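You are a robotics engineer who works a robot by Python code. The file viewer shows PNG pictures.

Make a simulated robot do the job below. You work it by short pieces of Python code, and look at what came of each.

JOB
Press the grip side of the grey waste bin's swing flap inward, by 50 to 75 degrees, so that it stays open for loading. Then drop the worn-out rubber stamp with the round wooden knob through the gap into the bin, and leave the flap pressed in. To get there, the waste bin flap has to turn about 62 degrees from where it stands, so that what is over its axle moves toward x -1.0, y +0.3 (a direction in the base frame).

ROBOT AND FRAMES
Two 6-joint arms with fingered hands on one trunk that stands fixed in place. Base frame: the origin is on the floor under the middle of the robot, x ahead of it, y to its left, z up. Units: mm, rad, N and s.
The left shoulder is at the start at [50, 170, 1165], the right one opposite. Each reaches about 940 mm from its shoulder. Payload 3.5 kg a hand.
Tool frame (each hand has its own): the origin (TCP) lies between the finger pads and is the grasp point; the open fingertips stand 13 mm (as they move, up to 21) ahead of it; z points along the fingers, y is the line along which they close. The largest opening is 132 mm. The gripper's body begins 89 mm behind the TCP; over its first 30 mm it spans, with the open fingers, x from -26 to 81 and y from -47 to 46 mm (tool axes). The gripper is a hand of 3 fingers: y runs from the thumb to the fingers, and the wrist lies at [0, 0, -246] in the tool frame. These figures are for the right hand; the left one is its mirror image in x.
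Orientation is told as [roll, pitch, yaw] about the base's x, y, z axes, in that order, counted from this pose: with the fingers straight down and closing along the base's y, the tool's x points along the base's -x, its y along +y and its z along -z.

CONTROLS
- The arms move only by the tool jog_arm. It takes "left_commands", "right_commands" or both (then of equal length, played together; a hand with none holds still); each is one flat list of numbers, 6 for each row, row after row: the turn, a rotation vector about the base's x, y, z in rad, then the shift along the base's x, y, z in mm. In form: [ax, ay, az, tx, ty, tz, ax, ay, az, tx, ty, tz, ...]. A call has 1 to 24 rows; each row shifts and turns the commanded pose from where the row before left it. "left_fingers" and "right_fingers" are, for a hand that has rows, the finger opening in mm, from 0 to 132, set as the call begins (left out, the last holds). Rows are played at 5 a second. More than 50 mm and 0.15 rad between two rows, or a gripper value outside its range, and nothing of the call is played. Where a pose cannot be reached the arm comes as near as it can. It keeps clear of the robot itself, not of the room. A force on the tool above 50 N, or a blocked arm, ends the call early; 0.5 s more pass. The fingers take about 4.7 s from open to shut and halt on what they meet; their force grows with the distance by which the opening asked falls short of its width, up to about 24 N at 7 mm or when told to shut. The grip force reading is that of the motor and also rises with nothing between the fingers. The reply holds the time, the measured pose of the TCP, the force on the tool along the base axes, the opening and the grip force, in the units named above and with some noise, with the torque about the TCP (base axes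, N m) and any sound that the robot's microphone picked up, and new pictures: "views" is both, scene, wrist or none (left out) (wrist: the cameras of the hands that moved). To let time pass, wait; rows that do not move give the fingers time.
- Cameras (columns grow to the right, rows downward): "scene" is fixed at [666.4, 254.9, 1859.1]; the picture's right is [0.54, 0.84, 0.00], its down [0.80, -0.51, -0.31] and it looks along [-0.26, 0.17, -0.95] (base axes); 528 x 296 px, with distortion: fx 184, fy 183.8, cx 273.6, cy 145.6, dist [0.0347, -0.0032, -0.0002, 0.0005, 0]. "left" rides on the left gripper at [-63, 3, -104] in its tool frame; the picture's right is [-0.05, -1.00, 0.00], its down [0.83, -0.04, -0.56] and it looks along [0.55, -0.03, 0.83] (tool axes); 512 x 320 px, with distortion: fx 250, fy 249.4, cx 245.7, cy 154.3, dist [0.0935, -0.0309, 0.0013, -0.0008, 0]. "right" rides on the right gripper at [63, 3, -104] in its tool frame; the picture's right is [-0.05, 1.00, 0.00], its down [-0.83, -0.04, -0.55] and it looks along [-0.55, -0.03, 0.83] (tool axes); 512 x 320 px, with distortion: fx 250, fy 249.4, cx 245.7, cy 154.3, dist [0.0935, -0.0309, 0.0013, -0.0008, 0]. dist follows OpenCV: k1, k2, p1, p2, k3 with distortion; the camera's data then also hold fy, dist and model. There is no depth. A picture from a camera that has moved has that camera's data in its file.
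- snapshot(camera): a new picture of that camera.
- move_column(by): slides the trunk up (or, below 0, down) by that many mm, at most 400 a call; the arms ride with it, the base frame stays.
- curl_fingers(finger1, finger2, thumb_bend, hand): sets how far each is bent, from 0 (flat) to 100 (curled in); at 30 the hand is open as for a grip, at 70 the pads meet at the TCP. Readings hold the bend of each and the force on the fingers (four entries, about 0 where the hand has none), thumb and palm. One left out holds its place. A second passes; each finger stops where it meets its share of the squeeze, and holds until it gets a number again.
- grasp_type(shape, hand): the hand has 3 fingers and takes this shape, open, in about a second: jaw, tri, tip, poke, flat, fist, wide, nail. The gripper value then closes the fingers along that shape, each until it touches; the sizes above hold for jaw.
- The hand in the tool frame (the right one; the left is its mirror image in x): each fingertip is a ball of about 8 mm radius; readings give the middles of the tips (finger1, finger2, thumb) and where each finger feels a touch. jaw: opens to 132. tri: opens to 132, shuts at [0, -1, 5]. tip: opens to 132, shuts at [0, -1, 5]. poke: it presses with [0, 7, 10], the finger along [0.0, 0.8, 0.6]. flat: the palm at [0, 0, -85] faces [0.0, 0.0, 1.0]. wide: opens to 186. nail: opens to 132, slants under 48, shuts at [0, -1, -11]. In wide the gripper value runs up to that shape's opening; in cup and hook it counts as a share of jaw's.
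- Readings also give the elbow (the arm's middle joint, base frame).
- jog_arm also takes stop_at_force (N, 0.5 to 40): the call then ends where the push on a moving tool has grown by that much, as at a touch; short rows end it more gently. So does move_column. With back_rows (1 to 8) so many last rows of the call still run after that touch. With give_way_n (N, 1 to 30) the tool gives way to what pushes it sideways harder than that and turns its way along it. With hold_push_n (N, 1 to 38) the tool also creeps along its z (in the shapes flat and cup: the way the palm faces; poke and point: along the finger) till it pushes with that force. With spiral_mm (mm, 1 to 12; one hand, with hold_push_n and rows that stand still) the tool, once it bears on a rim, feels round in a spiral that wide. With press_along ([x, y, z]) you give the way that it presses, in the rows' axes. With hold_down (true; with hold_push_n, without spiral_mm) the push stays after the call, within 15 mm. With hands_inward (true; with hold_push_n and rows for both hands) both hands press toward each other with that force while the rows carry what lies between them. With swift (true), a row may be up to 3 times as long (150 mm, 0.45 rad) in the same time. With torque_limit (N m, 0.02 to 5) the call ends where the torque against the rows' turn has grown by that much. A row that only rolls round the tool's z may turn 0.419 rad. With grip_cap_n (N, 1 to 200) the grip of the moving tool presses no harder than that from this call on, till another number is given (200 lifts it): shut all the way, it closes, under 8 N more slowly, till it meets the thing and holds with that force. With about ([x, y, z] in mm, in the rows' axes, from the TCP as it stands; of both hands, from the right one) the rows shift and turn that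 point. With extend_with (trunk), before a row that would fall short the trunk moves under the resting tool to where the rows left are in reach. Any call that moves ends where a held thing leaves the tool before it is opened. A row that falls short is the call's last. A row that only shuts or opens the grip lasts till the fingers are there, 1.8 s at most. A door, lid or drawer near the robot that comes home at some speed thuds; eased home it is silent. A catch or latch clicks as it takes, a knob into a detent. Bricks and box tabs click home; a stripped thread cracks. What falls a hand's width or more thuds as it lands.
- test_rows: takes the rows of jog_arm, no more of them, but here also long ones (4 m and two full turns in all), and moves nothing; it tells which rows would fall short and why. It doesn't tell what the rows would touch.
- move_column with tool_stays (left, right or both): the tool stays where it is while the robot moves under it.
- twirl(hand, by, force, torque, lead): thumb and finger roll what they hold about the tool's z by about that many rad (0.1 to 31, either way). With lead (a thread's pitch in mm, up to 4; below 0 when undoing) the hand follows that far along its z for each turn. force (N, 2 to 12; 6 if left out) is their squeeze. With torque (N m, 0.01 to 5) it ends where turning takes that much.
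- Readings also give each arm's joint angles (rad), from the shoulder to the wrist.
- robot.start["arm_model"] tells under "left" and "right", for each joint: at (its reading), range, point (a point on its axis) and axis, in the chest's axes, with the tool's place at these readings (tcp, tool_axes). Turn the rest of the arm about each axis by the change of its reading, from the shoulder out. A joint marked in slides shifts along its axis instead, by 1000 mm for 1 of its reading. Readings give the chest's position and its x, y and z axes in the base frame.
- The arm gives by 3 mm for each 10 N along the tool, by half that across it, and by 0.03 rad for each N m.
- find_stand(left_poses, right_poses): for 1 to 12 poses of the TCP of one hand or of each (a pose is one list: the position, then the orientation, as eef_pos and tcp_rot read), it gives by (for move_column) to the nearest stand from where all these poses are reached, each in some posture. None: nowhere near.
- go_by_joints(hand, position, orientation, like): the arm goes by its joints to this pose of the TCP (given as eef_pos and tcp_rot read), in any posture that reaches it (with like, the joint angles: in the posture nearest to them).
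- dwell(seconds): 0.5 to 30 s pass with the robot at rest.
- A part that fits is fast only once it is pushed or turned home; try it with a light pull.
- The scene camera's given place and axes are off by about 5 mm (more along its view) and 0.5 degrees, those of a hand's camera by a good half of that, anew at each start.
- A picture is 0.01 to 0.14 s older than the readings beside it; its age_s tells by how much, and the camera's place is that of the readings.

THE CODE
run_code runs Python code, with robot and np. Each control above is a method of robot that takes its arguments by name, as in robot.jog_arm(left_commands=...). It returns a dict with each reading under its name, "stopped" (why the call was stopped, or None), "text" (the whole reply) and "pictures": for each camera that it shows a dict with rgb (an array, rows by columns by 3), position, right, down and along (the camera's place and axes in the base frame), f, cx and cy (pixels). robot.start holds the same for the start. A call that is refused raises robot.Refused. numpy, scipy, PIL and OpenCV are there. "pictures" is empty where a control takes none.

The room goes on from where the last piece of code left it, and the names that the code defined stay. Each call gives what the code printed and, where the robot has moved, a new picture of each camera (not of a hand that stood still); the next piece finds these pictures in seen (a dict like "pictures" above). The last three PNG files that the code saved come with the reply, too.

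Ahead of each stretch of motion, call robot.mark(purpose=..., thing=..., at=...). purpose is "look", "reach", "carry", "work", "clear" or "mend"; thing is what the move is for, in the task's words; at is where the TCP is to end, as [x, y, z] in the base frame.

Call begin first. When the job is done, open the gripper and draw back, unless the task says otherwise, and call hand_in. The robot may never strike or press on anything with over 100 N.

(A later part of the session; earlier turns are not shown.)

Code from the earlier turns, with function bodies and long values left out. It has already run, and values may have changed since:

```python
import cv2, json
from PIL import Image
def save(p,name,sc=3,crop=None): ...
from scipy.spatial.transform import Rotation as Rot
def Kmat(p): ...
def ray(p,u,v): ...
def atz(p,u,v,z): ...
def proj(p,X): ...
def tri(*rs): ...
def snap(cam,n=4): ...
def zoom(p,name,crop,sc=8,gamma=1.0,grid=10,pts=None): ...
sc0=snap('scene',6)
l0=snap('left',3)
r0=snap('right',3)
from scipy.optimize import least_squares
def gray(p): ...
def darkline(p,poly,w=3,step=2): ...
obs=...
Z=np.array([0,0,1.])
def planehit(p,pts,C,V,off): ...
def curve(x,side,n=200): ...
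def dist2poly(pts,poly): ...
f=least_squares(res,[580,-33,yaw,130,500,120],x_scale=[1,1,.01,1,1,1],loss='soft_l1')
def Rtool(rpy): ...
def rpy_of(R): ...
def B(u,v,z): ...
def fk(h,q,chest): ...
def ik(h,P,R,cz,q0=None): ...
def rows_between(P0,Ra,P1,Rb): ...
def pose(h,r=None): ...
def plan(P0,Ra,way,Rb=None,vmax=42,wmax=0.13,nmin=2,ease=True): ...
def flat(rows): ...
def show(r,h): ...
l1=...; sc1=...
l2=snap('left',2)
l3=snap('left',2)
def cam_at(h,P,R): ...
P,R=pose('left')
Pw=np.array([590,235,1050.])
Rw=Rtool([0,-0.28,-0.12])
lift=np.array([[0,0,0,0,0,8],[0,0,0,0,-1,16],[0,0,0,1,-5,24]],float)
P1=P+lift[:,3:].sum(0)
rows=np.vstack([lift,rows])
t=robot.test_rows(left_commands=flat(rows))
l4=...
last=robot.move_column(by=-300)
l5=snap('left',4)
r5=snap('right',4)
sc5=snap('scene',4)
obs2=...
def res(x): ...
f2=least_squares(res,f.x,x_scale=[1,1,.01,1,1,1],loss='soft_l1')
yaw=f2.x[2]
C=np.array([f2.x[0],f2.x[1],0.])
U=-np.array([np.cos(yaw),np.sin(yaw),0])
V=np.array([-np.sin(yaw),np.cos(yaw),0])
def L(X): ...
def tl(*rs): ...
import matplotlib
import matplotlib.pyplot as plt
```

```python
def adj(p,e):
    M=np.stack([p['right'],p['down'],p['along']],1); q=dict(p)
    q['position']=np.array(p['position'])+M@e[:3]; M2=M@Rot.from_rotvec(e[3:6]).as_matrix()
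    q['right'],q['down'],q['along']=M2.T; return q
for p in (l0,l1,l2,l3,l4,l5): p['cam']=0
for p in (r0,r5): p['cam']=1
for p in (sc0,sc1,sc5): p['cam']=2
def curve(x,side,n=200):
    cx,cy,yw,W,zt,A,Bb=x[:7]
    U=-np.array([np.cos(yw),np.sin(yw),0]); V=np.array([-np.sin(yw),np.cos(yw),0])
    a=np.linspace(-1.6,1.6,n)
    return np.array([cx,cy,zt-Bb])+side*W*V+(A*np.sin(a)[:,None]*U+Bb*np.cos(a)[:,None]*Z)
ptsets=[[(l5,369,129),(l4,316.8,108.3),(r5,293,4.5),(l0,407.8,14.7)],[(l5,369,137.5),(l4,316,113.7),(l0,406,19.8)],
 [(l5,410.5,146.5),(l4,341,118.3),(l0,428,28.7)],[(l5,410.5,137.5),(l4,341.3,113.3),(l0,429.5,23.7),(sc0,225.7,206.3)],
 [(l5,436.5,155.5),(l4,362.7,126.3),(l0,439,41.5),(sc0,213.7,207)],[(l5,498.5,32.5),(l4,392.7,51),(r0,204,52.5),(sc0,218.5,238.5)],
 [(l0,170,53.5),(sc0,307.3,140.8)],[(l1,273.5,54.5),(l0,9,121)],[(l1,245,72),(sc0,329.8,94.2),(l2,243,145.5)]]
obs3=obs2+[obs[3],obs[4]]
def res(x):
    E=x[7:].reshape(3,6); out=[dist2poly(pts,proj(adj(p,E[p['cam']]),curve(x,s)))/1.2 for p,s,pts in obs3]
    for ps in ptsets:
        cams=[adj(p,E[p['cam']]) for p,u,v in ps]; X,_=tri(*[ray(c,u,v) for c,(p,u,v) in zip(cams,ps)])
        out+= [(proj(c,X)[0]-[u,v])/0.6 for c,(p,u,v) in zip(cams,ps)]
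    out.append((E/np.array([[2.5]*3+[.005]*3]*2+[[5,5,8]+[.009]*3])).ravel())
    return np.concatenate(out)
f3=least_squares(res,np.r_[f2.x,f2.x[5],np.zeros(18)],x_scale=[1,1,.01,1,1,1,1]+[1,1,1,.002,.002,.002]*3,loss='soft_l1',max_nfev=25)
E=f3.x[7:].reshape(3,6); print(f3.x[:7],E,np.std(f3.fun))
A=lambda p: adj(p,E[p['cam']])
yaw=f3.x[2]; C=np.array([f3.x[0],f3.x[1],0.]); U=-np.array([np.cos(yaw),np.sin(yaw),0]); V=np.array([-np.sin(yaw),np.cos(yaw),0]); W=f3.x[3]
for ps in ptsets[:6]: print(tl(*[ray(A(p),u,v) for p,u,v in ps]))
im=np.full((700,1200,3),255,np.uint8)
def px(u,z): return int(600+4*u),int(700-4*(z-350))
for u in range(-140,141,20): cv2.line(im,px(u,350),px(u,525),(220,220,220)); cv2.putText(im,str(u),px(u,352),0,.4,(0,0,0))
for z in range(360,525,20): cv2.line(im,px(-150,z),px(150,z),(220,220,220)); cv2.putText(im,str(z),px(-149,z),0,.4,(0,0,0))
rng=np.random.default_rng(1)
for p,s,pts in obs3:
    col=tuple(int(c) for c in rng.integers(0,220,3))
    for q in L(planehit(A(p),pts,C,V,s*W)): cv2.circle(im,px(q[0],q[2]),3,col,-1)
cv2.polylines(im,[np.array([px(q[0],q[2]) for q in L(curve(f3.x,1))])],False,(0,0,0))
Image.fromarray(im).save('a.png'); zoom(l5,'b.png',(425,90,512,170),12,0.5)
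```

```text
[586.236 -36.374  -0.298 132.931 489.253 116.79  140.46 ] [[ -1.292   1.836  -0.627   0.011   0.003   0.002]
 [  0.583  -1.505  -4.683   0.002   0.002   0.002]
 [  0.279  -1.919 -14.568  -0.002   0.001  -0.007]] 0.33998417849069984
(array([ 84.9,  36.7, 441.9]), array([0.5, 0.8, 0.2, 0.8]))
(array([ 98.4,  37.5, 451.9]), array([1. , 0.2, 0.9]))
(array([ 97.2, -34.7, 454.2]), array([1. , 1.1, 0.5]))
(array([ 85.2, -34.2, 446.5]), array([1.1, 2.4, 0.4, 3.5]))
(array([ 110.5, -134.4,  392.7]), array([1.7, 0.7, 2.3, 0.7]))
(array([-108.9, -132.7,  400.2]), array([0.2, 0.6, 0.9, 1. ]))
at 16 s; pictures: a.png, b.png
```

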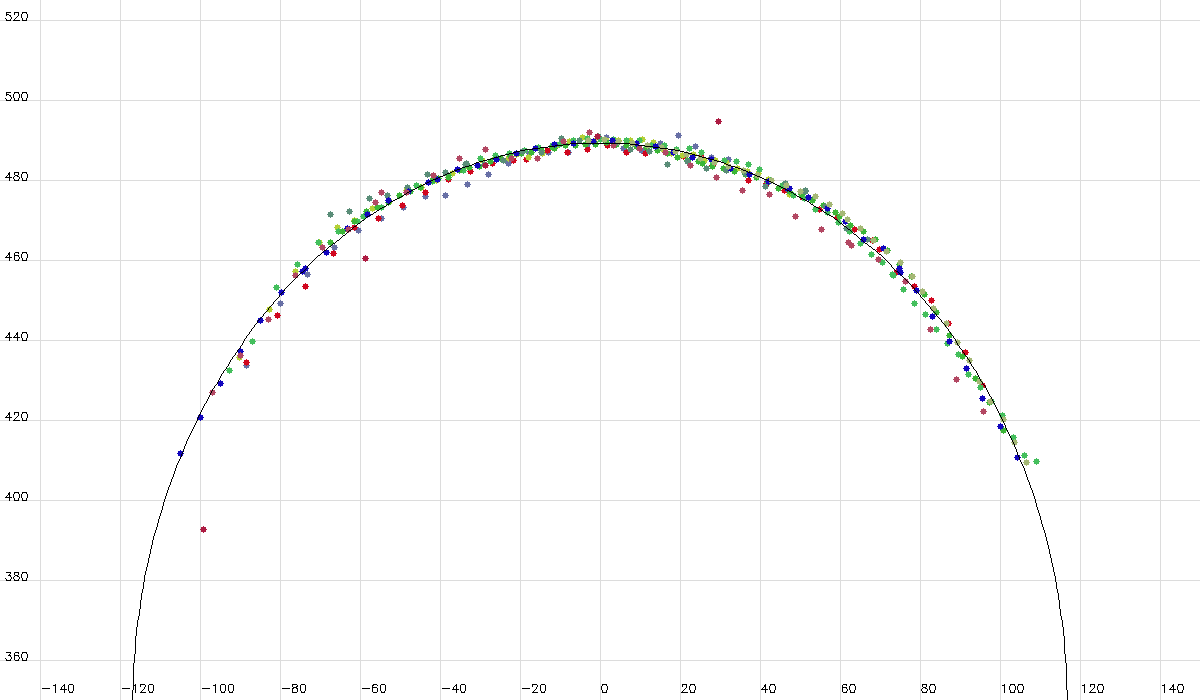

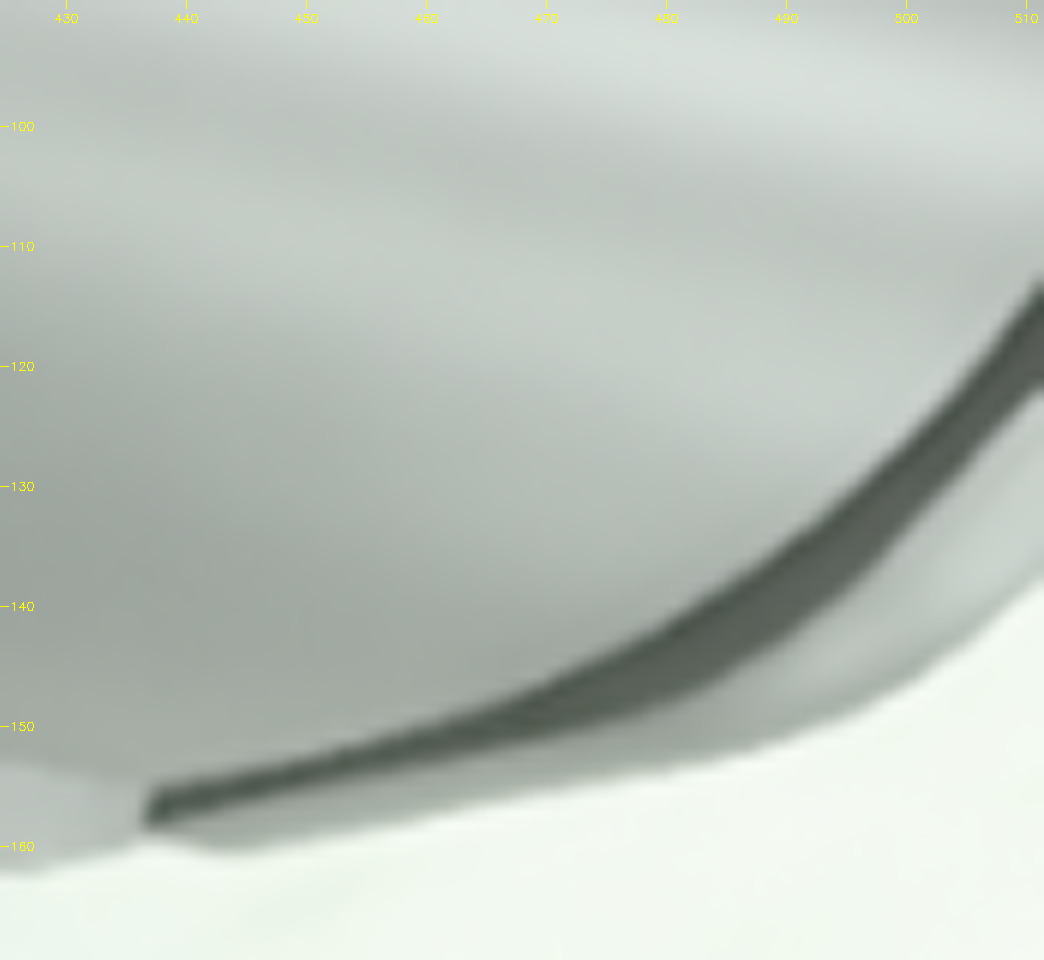

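```python
Pr,Rr=pose('right')
def intool(p,u,v,x):
    o,d=ray(p,u,v); o=Rr.T@(o-Pr); d=Rr.T@d; return o+d*(x-o[0])/d[0]
for x in (21,24): print(intool(r5,423,116,x),intool(r5,447,164,x),'thumb',intool(r5,78,154,x-12),intool(r5,64,204,x-12))
print(intool(r5,448,120,22),intool(r5,488,175,23))
tips=np.array(last['right_fingertips'])
zoom(r5,'a.png',(350,80,500,200),8,0.7,pts=np.vstack([proj(r5,Pr+tips@Rr.T),proj(A(r5),Pr+tips@Rr.T)]))
def Rpress(tilt):
    z=-Z*np.cos(tilt)-U*np.sin(tilt); x=V; return np.stack([x,np.cross(z,x),z],1)
TIP=np.array([0,74.4,5.2])
def Ppress(u,z,tilt,v=1): return B(u,v,z)-Rpress(tilt)@TIP
P,R=Pr,Rr; cmd=[]
for u,z,tl_ in [(87,485,0.15),(86,425,0.2),(60,392,0.35),(39,380,0.45)]:
    P1,R1=Ppress(u,z,tl_),Rpress(tl_); cmd+=rows_between(P,R,P1,R1); P,R=P1,R1; print(P1,rpy_of(R1),ik('right',P1,R1,863,[-.4,1.2,0,.05,0,-1,0.7]))
print(robot.test_rows(right_commands=flat(cmd))['text'])
print('rim outer',[L(atz(A(l5),*q,398)).round() for q in [(345,145),(400,157),(440,8),(480,15.5)]],[L(atz(A(l4),*q,398)).round() for q in [(300,118),(345,128.5),(320,26),(380,39.5)]])
```

```text
[ 21.     63.239 -23.524] [ 21.     53.553 -51.463] thumb [  9.    -67.15  -19.704] [  9.    -55.245 -48.433]
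[ 24.     59.012 -29.417] [ 24.     50.014 -55.37 ] thumb [ 12.    -63.225 -24.504] [ 12.    -51.978 -51.643]
[ 22.     67.301 -29.278] [ 23.     56.947 -58.69 ]
[432.295  11.94  479.023] [ 0.15   0.    -1.869] [-0.507  1.229  0.     0.003 -0.12  -1.128  0.851]
[433.625  11.532 415.315] [ 0.2    0.    -1.869] [-0.527  1.083 -0.     0.022 -0.18  -0.955  0.919]
[460.657   3.231 371.373] [ 0.35   0.    -1.869] [-0.541  0.975  0.     0.046 -0.374 -0.773  1.081]
[483.043  -3.642 352.321] [ 0.45   0.    -1.869] [-0.539  0.927 -0.     0.063 -0.534 -0.687  1.214]
right hand would fall short: row 1, 3, 4 (row 1: joint 3 at its end (1 is at the shoulder); short by 108.0 mm and 0.541 rad; the last pose is in reach with the trunk moved by -50.0 mm; with extend_with the robot looks for a place from which the rows are in reach)
right fingertips at the last pose, as now bent (base frame): [[551.0, -14.0, 382.0], [544.0, -37.0, 382.0], [419.0, 14.0, 318.0]]
rim outer [array([128.,  45., 398.]), array([129., -66., 398.]), array([-123.,  -24.,  398.]), array([-126.,  -92.,  398.])] [array([125.,  64., 398.]), array([127., -82., 398.]), array([-127.,   84.,  398.]), array([-130.,  -89.,  398.])]
at 16 s; pictures: scene, a.png
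```

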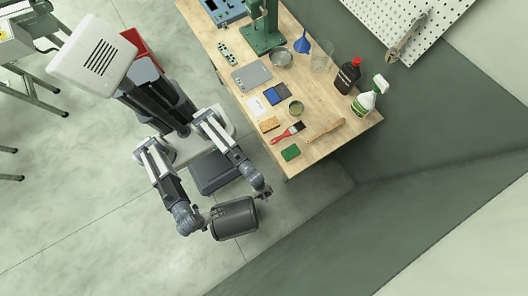

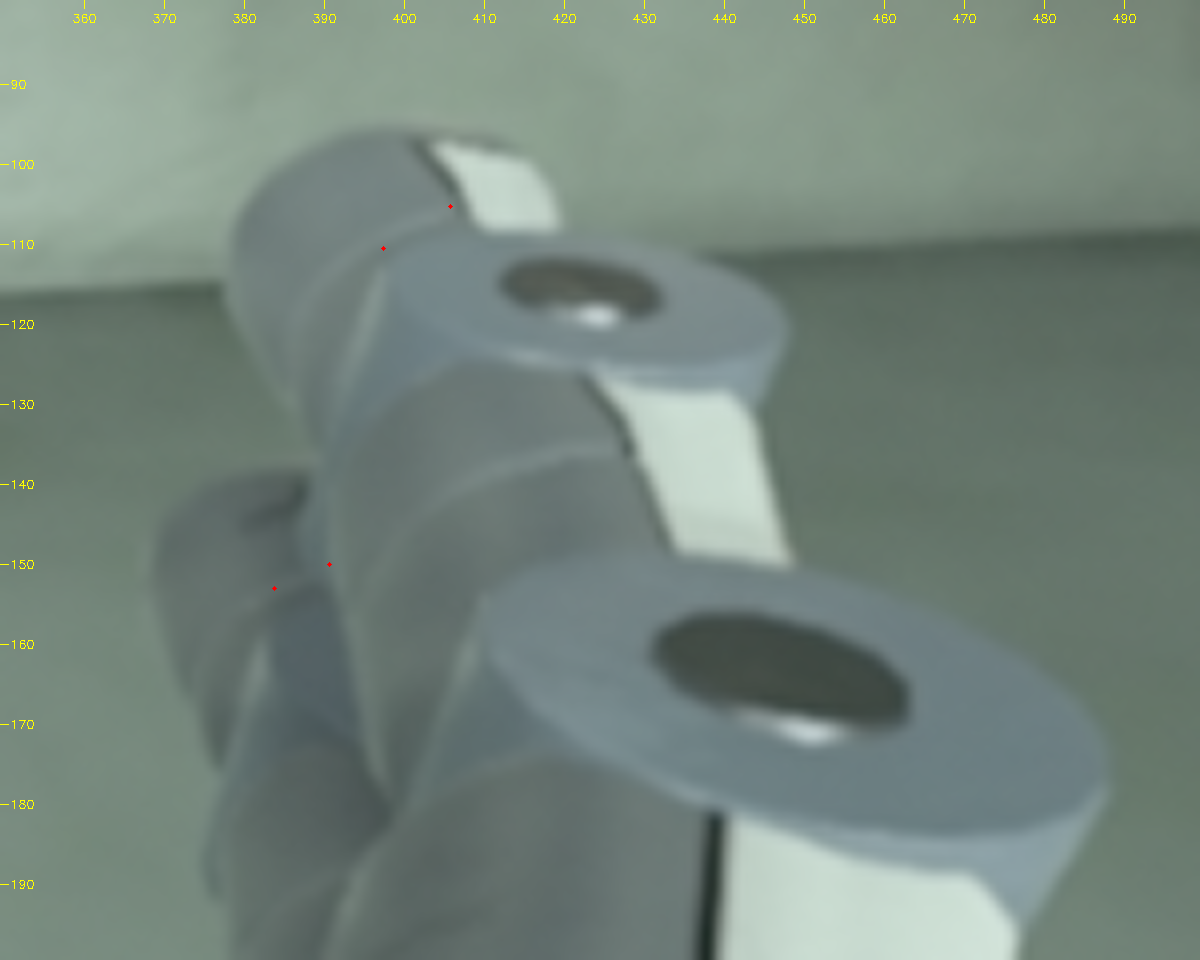

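```python
P,R=pose('right')
Pa=Ppress(86,482,0)
rows=plan(P,R,[Ppress(45,620,0),Pa],Rpress(0),vmax=42,wmax=0.145); print(len(rows))
cmd=flat(rows); P1,R1=Pa,Rpress(0)
for u,z,tl_ in [(86,425,0.0),(60,385,0.03),(35,365,0.08)]:
    P2,R2=Ppress(u,z,tl_),Rpress(tl_); cmd+=rows_between(P1,R1,P2,R2); P1,R1=P2,R2
t=robot.test_rows(right_commands=flat(cmd)); print(t['text'])
def tipsL(r=None):
    r=r or last; P,R=pose('right',r); return L(P+np.array(r['right_fingertips'])@R.T)
if 'fall short' not in t['text']:
    robot.mark(purpose='reach',thing="the grip side of the grey waste bin's swing flap",at=flat(Pa))
    last=robot.jog_arm(right_commands=flat(rows)); show(last,'right'); print(tipsL())
    l6=snap('left',4); r6=snap('right',4); sc6=snap('scene',4); l6['cam']=0; r6['cam']=1; sc6['cam']=2
    fin=[B(85,37,444),B(98,37,453),B(98,-35,453),B(85,-35,444)]
    zoom(r6,'a.png',(0,0,512,320),3,0.7,20,pts=proj(A(r6),np.vstack([fin,curve(f3.x,-1,30)])))
    zoom(l6,'b.png',(260,0,512,200),6,0.7,20,pts=proj(A(l6),[B(*q) for q in tipsL()]))
```

```text
16
every row is in reach
right fingertips at the last pose, as now bent (base frame): [[555.0, -15.0, 367.0], [547.0, -38.0, 367.0], [409.0, 18.0, 356.0]]
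stopped None t 20.8
  eef_pos [431.5, 10.3, 488.6]
  tcp_rot [0.0, 0.001, -1.871]
  ft_force [0.6, 0.0, 0.5]
  ft_torque [-0.01, -0.04, -0.02]
  width 131.8
  grip_force 0.1
  finger forces [0.0, 0.1, 0.0, 0.0, 0.0, 0.0]
  fingertips [[12.2, 74.7, 5.5], [-12.0, 74.2, 4.9], [0.6, -74.9, 5.0]]
  joint angles [-0.442, 1.278, 0.0, 0.019, 0.002, -1.278, 0.742]
  chest [0.4, -0.2, 862.6] ['left_touch: [[-8.1, 14.4, 5.5], [9.2, 15.8, 4.1], [0.5, -12.5, 3.7]]']
[[ 86.892  11.233 483.112]
 [ 87.448 -12.966 483.688]
 [236.518  -0.025 483.601]]
at 21 s; pictures: scene, right, a.png, b.png
```

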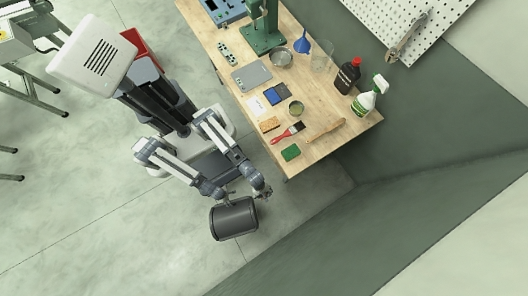

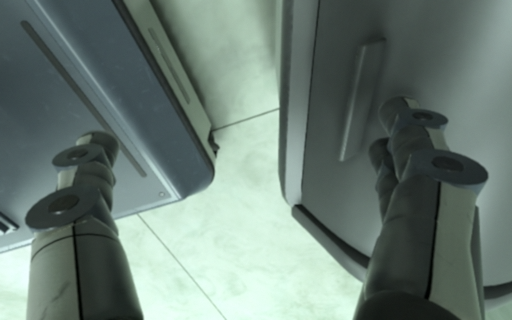

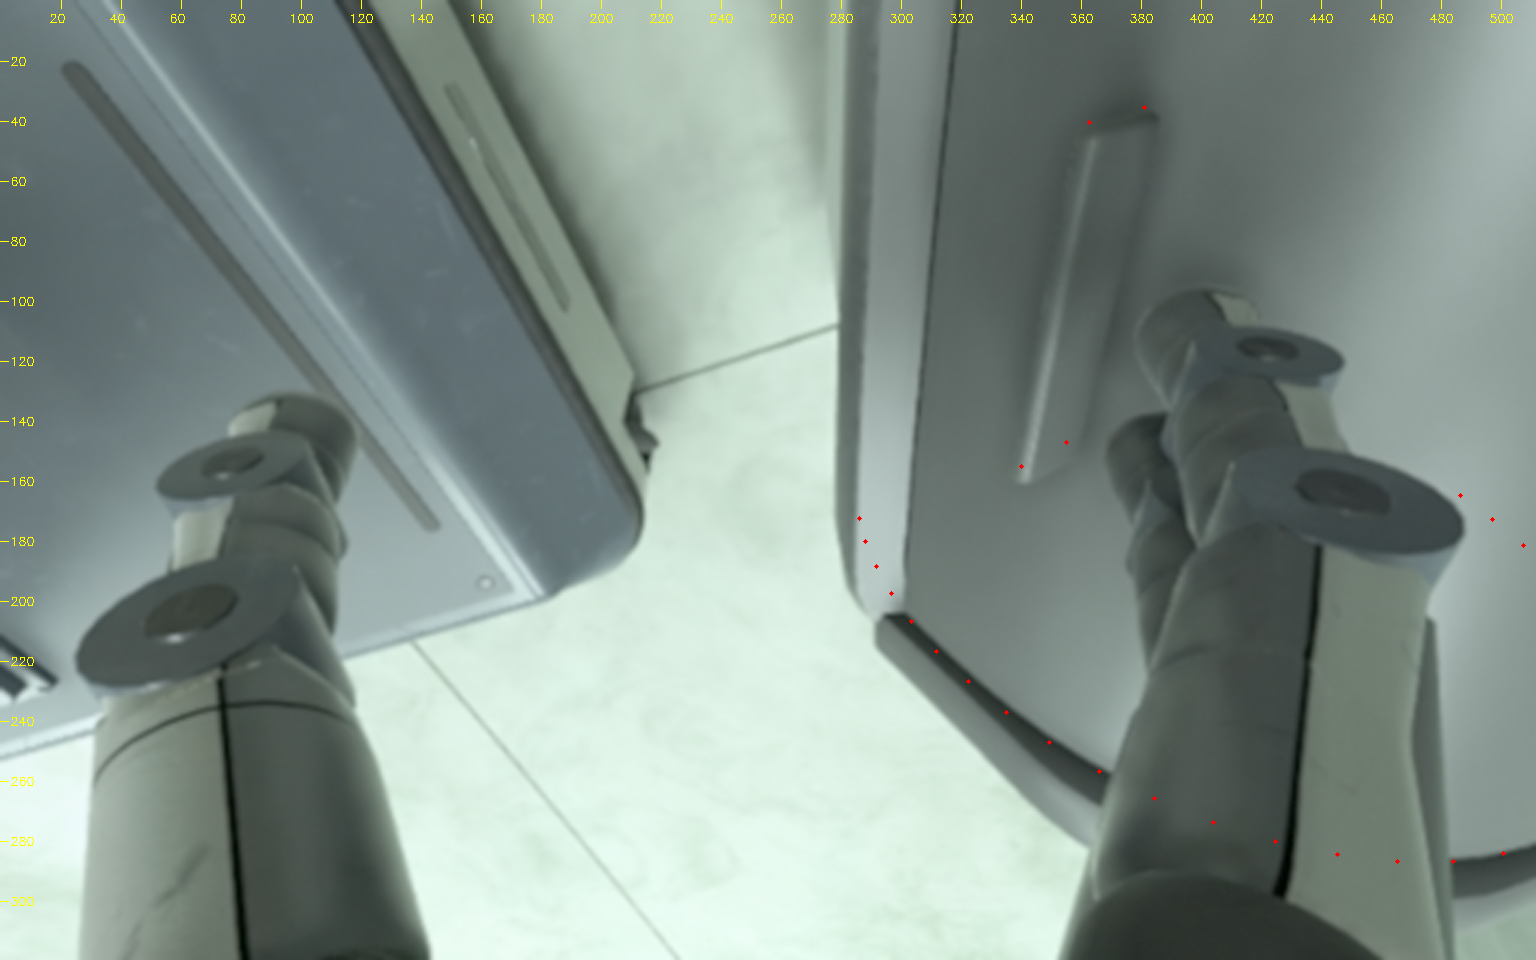

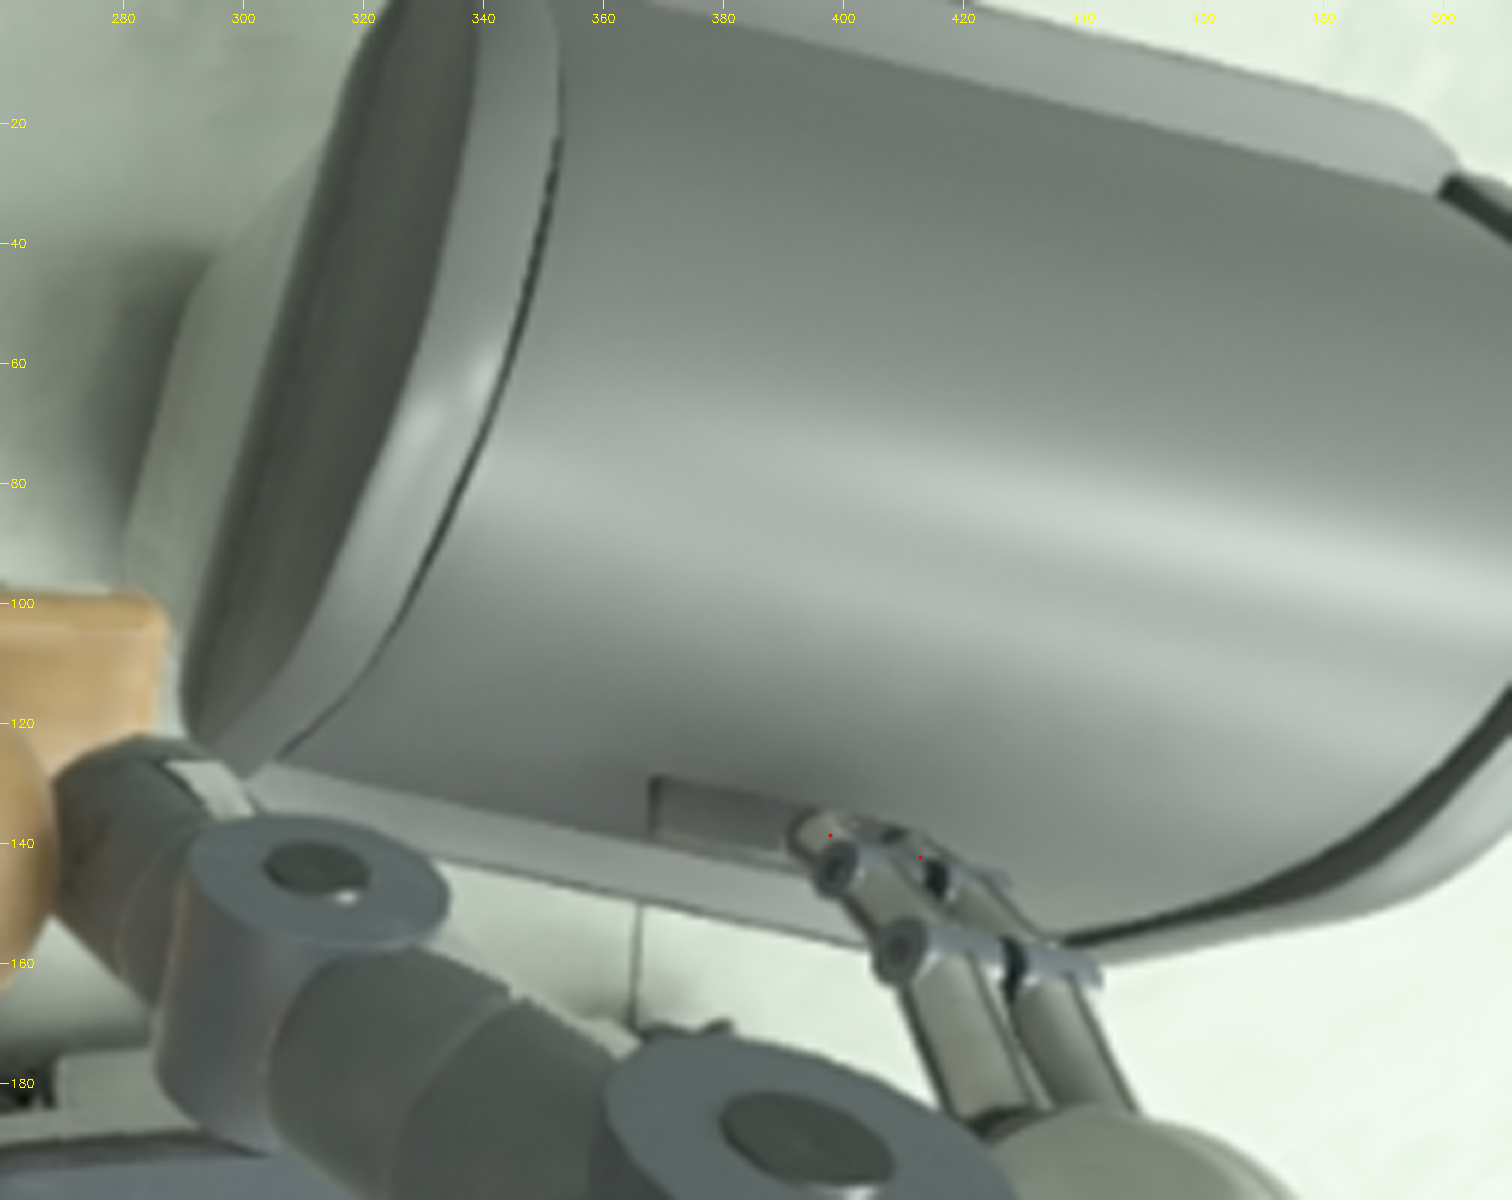

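```python
P,R=pose('right')
rows=plan(P,R,[Ppress(85.5,455,0),Ppress(83,420,0)],Rpress(0),vmax=6,ease=False)
robot.mark(purpose='work',thing="the grip side of the grey waste bin's swing flap",at=flat(Ppress(40,380,0)))
last=robot.jog_arm(right_commands=flat(rows),stop_at_force=9); show(last,'right'); print(tipsL())
def snaps():
    l,r,s=snap('left',4),snap('right',4),snap('scene',4); l['cam']=0; r['cam']=1; s['cam']=2; return l,r,s
l7,r7,sc7=snaps()
zoom(r7,'a.png',(0,0,512,320),3,0.7,20)
zoom(l7,'b.png',(260,0,512,200),6,0.7,20)
```

```text
stopped None t 23.8
  eef_pos [435.8, 10.7, 425.0]
  tcp_rot [0.002, 0.001, -1.871]
  ft_force [0.0, 0.3, -0.4]
  ft_torque [0.03, 0.01, 0.0]
  width 131.9
  grip_force 0.0
  finger forces [0.0, 0.0, 0.0, 0.0, 0.0, 0.0]
  fingertips [[11.4, 69.9, 7.4], [-12.6, 71.4, 6.4], [0.6, -74.9, 5.0]]
  joint angles [-0.438, 1.148, 0.0, 0.045, -0.002, -1.145, 0.738]
  chest [0.4, -0.2, 862.5] ['left_touch: [[-7.7, 14.9, 4.7], [9.3, 16.0, 4.1], [0.8, -13.2, 4.1]]']
[[ 87.686  12.091 417.751]
 [ 86.243 -11.914 418.73 ]
 [232.515   1.62  419.851]]
at 25 s; pictures: scene, right, a.png, b.png
```

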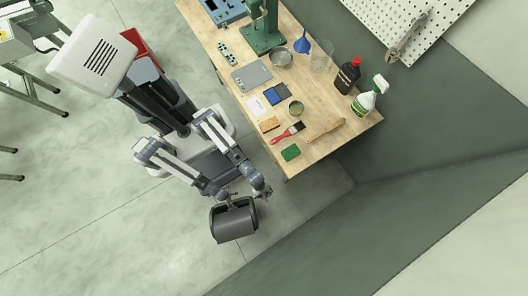

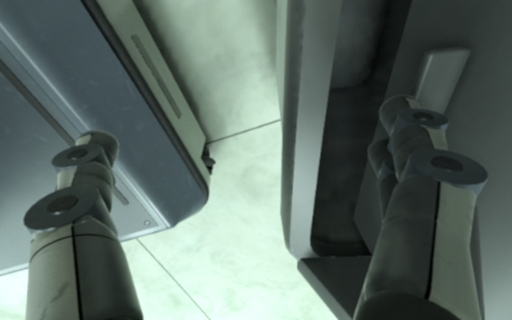

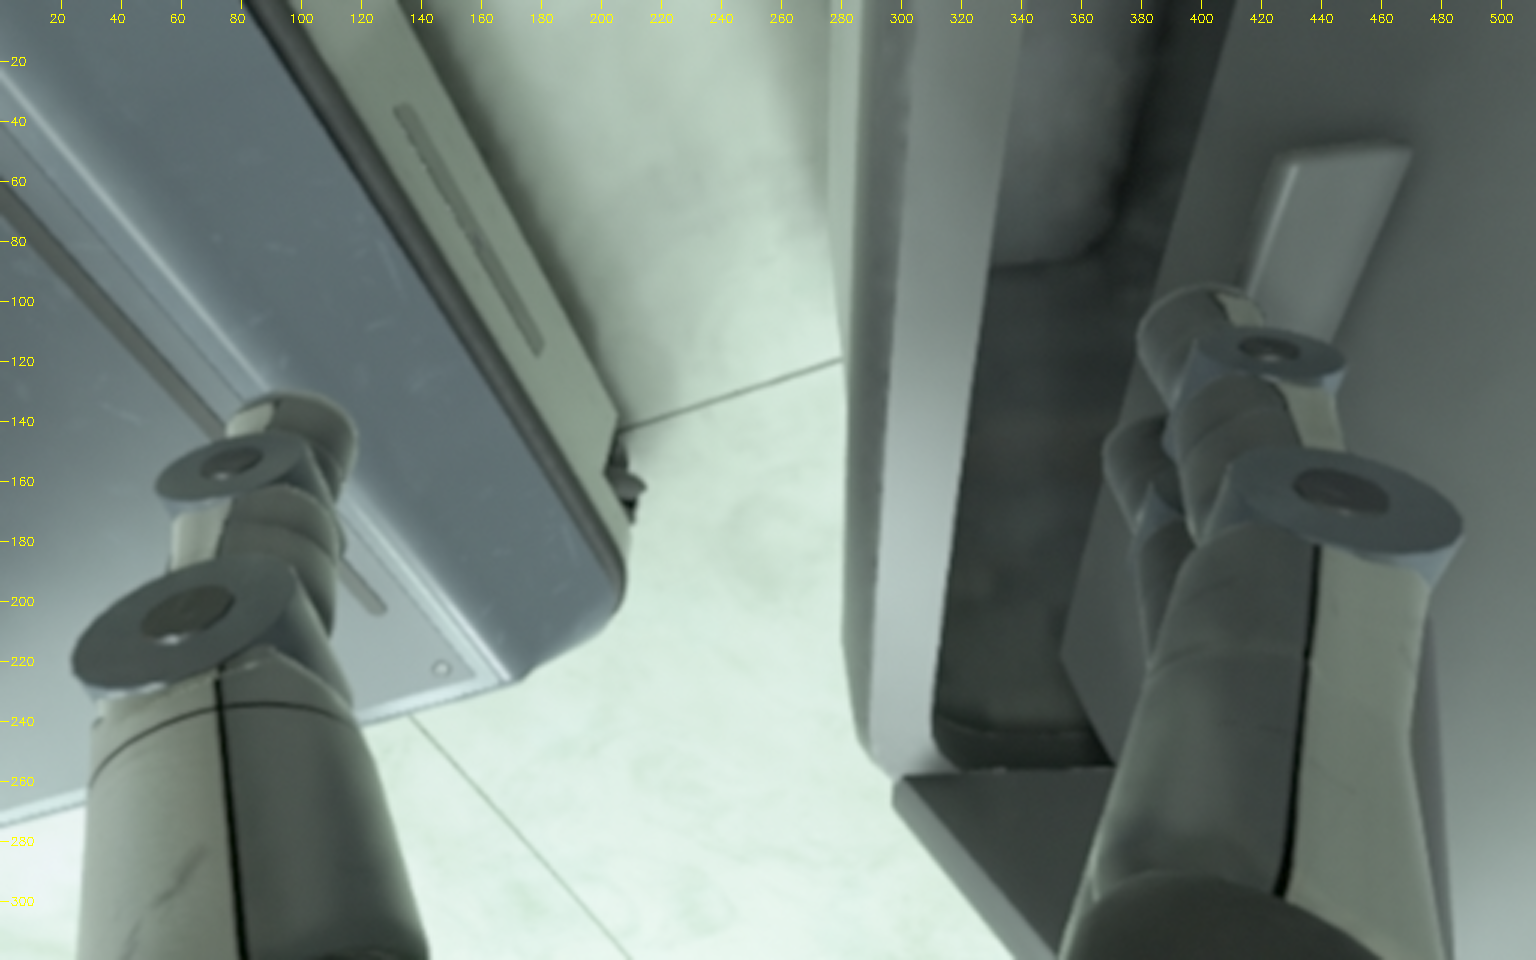

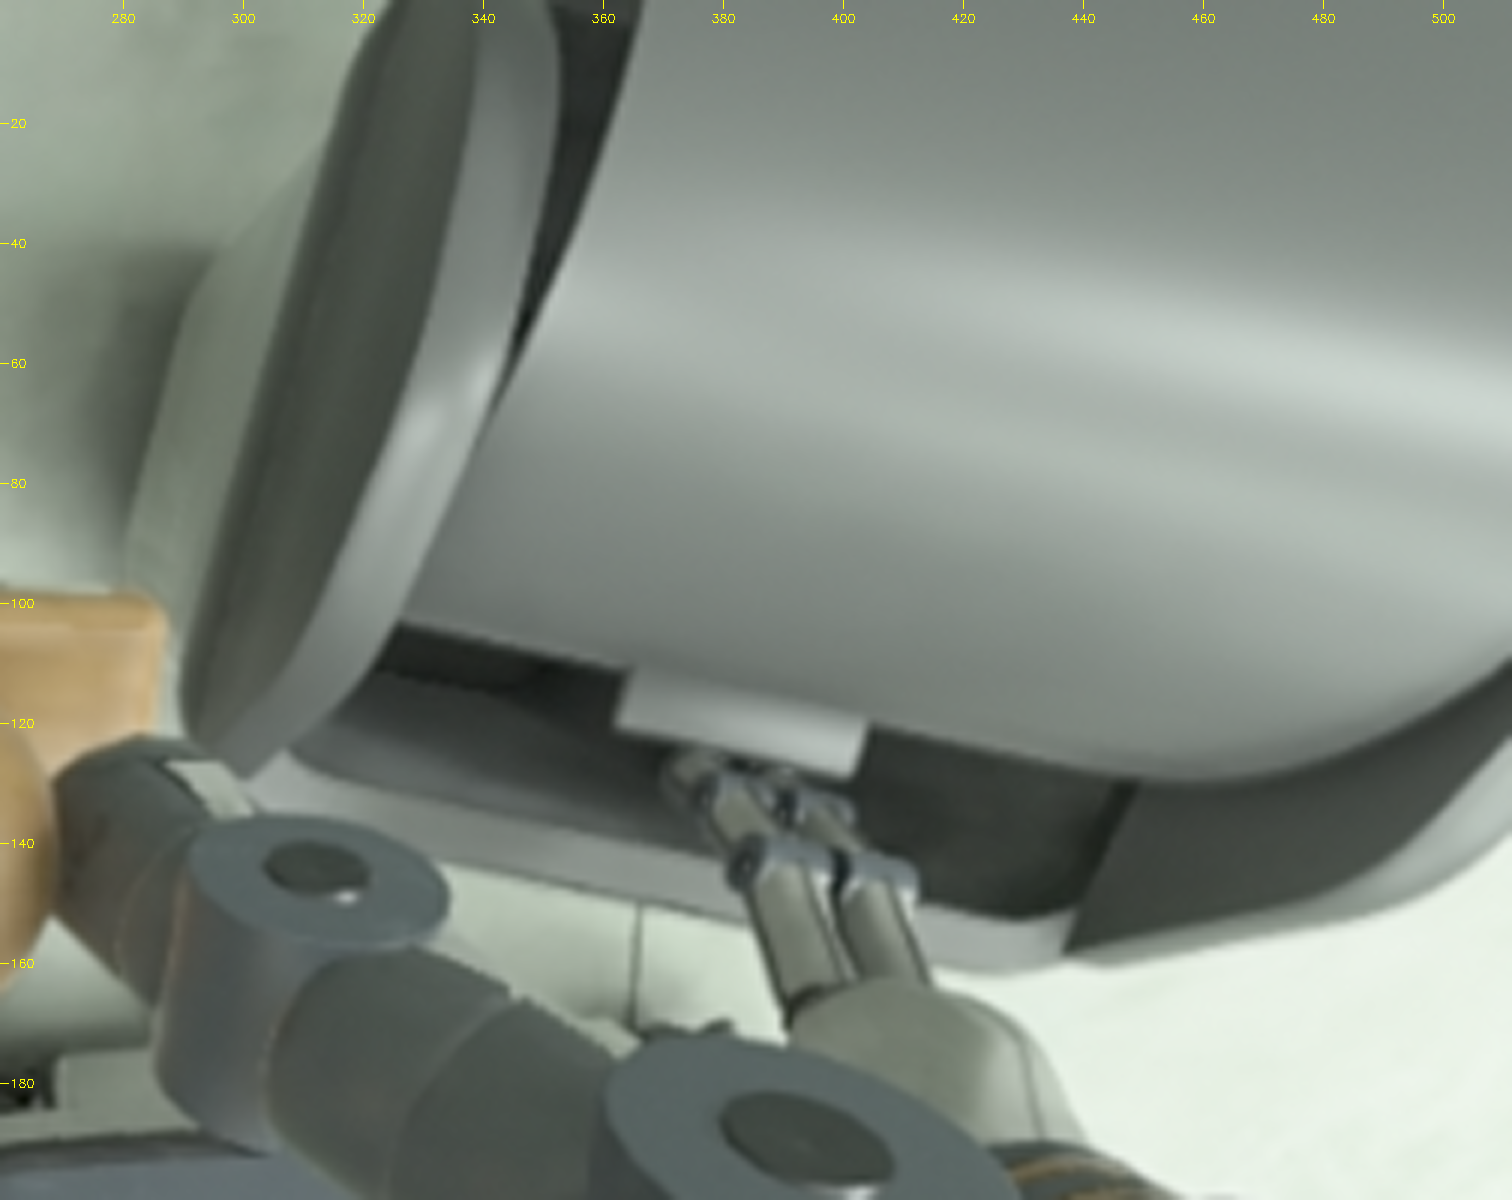

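```python
def rotuz(q,ang,za,ua=0):
    q=np.atleast_2d(np.array(q,float)); u=q[:,0]-ua; z=q[:,2]-za; c,s=np.cos(ang),np.sin(ang)
    return np.stack([ua+u*c+z*s,q[:,1],za-u*s+z*c],1)
def Wd(q): q=np.atleast_2d(q); return C+q[:,:1]*U+q[:,1:2]*V+q[:,2:]*Z
print('closed tip+',tl(ray(A(r6),363,46),ray(A(l5),369,137.5)),'tip-',tl(ray(A(r6),342,159.5),ray(A(l5),410.5,146.5)),'base+',tl(ray(A(r6),385,39),ray(A(l5),369,129)))
print('now tip+',tl(ray(A(r7),431,54),ray(A(l7),362.3,119.5)),'base+',tl(ray(A(r7),469,50),ray(A(l7),365,111)))
print('corner',L(planehit(A(r7),[(353,218)],C,V,-131)),'cheek corner',tl(ray(A(r7),299.5,258.5),ray(A(l7),437,157.5),ray(A(r6),294,204.5)))
print('rim inner',[L(atz(A(r7),*q,400)).round(1) for q in [(340,0),(327,110),(311,230)]],[L(atz(A(l7),*q,400)).round(1) for q in [(340,133.5),(420,151)]])
edge7=[(l7,1,np.array([(366,2),(360,24),(352.3,46),(345,60)])),(l7,-1,np.array([(510,110),(490,122),(470,128.5),(460,129.5)]))]
def prof(side,n=200,amax=1.2):
    a=np.linspace(-amax,amax,n); x=f3.x
    return np.stack([x[5]*np.sin(a),np.full(n,side*131.),x[4]-x[6]+x[6]*np.cos(a)],1)
def res(x): return np.concatenate([dist2poly(pts,proj(A(p),Wd(rotuz(prof(s),x[0],x[1])))) for p,s,pts in edge7])
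g=least_squares(res,[0.35,480]); print(np.rad2deg(g.x[0]),g.x[1],g.fun)
pts=Wd(rotuz(np.vstack([prof(1,20),prof(-1,20)]),*g.x))
zoom(sc7,'a.png',(195,180,275,255),12,0.7,pts=proj(A(sc7),pts)); zoom(r7,'b.png',(260,0,512,320),4,0.6,20,pts=proj(A(r7),pts))
```

```text
closed tip+ (array([ 97.6,  35. , 451.8]), array([1.3, 1.3])) tip- (array([ 97.9, -35. , 456.5]), array([1.2, 1.2])) base+ (array([ 84.1,  36.5, 445.3]), array([1.6, 1.6]))
now tip+ (array([ 72.6,  37.2, 412.6]), array([1.7, 1.7])) base+ (array([ 57.1,  37.8, 412.3]), array([1.9, 1.9]))
corner [[  56.724 -131.     358.403]] cheek corner (array([ 115.5, -134.7,  398.2]), array([0.9, 1.8, 1. ]))
rim inner [array([110.8,  58.3, 400. ]), array([109.3,   5.9, 400. ]), array([109.5, -96.7, 400. ])] [array([107.7,  63.9, 400. ]), array([108.7, -94.9, 400. ])]
19.630002484242176 519.1603429936163 [ 0.463  0.433  0.09   1.016 -0.676 -0.547  0.045  0.765]
Traceback (most recent call last):
  File "code19", line 17, in <module>
    zoom(sc7,'a.png',(195,180,275,255),12,0.7,pts=proj(A(sc7),pts)); zoom(r7,'b.png',(260,0,512,320),4,0.6,20,pts=proj(A(r7),pts))
                                                                     ~~~~^^^^^^^^^^^^^^^^^^^^^^^^^^^^^^^^^^^^^^^^^^^^^^^^^^^^^^^^^
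  File "code2", line 39, in zoom
    cv2.circle(im,(int((u-crop[0]+.5)*sc),int((v-crop[1]+.5)*sc)),2,(255,0,0),-1)
    ~~~~~~~~~~^^^^^^^^^^^^^^^^^^^^^^^^^^^^^^^^^^^^^^^^^^^^^^^^^^^^^^^^^^^^^^^^^^^
cv2.error: OpenCV(4.12.0) :-1: error: (-5:Bad argument) in function 'circle'
> Overload resolution failed:
>  - Can't parse 'center'. Sequence item with index 0 has a wrong type
>  - Can't parse 'center'. Sequence item with index 0 has a wrong type
at 25 s; pictures: a.png
```

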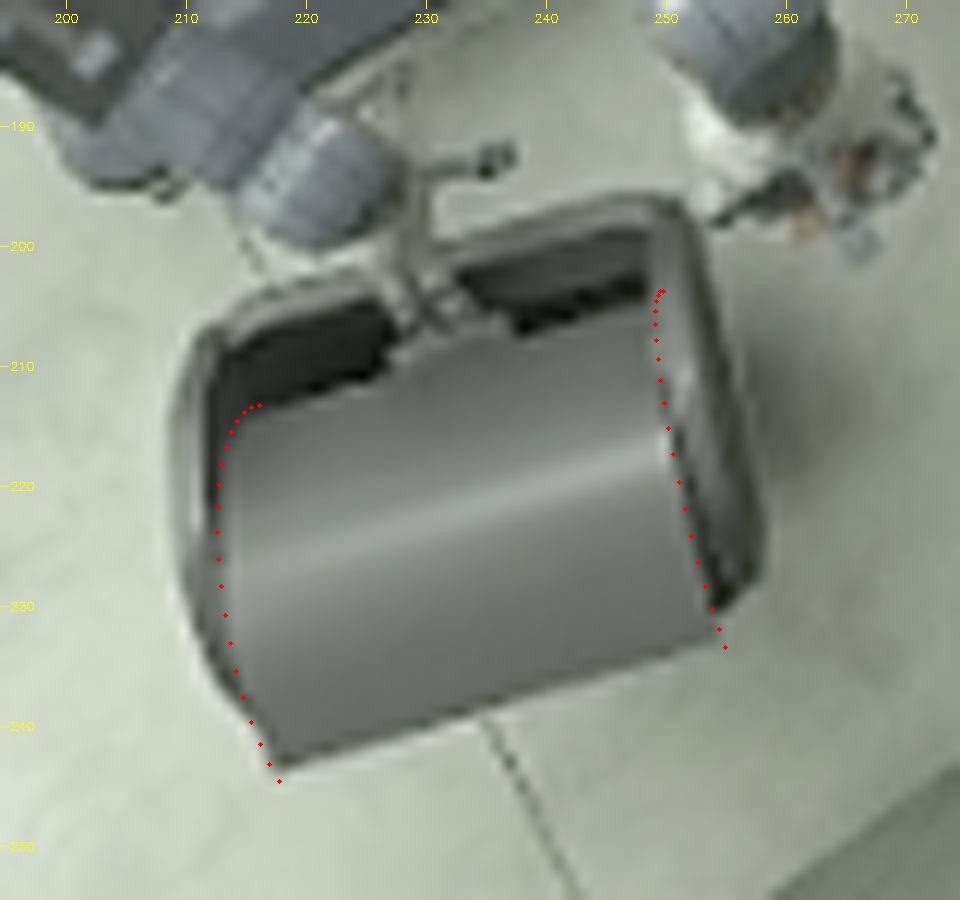

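```python
za=485.
pr=prof(1,2000)[:,[0,2]]; tg=np.gradient(pr,axis=0); tg/=np.linalg.norm(tg,axis=1)[:,None]; off=pr+8*np.stack([-tg[:,1],tg[:,0]],1)
off=off[off[:,0]>0]; rr=np.hypot(off[:,0],off[:,1]-za); q0=off[np.argmin(abs(rr-89))]; print(q0)
P,R=pose('right'); angs=np.arange(29,62.1,3.0)
tp=[(77,420),(71,420),(65.5,419.5)]+[tuple(rotuz([q0[0],0,q0[1]],np.deg2rad(a),za)[0,[0,2]]) for a in angs]
rows=[];P1,R1=P,R
for i,(u,z) in enumerate(tp):
    t_=0.13*(i+1)/len(tp); P2,R2=Ppress(u,z,t_),Rpress(t_); rows.append(rows_between(P1,R1,P2,R2)); P1,R1=P2,R2
print(np.round(tp,1))
t=robot.test_rows(right_commands=flat(rows)); print(t['text'])
if 'fall short' not in t['text']:
    robot.mark(purpose='work',thing="the grip side of the grey waste bin's swing flap",at=flat(P1))
    last=robot.jog_arm(right_commands=flat(rows),stop_at_force=7); show(last,'right'); print(tipsL())
    l8,r8,sc8=snaps()
    zoom(r8,'a.png',(0,0,512,320),3,0.6,20); zoom(l8,'b.png',(260,0,512,200),6,0.7,20)
    zoom(sc8,'c.png',(195,180,275,255),12,0.7,pts=proj(A(sc8),Wd(rotuz(np.vstack([prof(1,20,1.17),prof(-1,20,1.17)]),np.deg2rad(62),za))))
```

```text
[ 84.79  457.767]
[[ 77.  420. ]
 [ 71.  420. ]
 [ 65.5 419.5]
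 [ 61.  420.1]
 [ 57.5 417. ]
 [ 53.8 414.1]
 [ 50.  411.3]
 [ 46.1 408.8]
 [ 42.1 406.5]
 [ 37.9 404.4]
 [ 33.6 402.5]
 [ 29.3 400.9]
 [ 24.8 399.5]
 [ 20.3 398.3]
 [ 15.8 397.3]]
every row is in reach
right fingertips at the last pose, as now bent (base frame): [[575.0, -19.0, 398.0], [568.0, -42.0, 398.0], [430.0, 13.0, 380.0]]
stopped None t 28.4
  eef_pos [500.8, -9.0, 394.0]
  tcp_rot [0.12, -0.009, -1.865]
  ft_force [-1.9, 1.4, -1.2]
  ft_torque [0.01, 0.0, 0.0]
  width 130.9
  grip_force 0.1
  finger forces [0.7, 1.2, 0.0, 0.0, 0.0, 0.1]
  fingertips [[11.4, 73.0, 5.4], [-12.5, 73.3, 5.4], [0.6, -74.9, 5.0]]
  joint angles [-0.387, 1.114, 0.0, 0.087, -0.096, -1.026, 0.726]
  chest [0.4, -0.2, 862.6] ['left_touch: [[-7.7, 15.4, 5.1], [8.8, 16.3, 4.1], [0.8, -13.0, 3.8]]', 'right_touch: [[11.2, 79.0, -17.0], [-12.0, 79.1, -17.1], -]']
[[ 16.629  12.792 397.275]
 [ 16.242 -11.106 397.526]
 [163.472   1.291 380.065]]
at 28 s; pictures: scene, right, a.png, b.png, c.png
```

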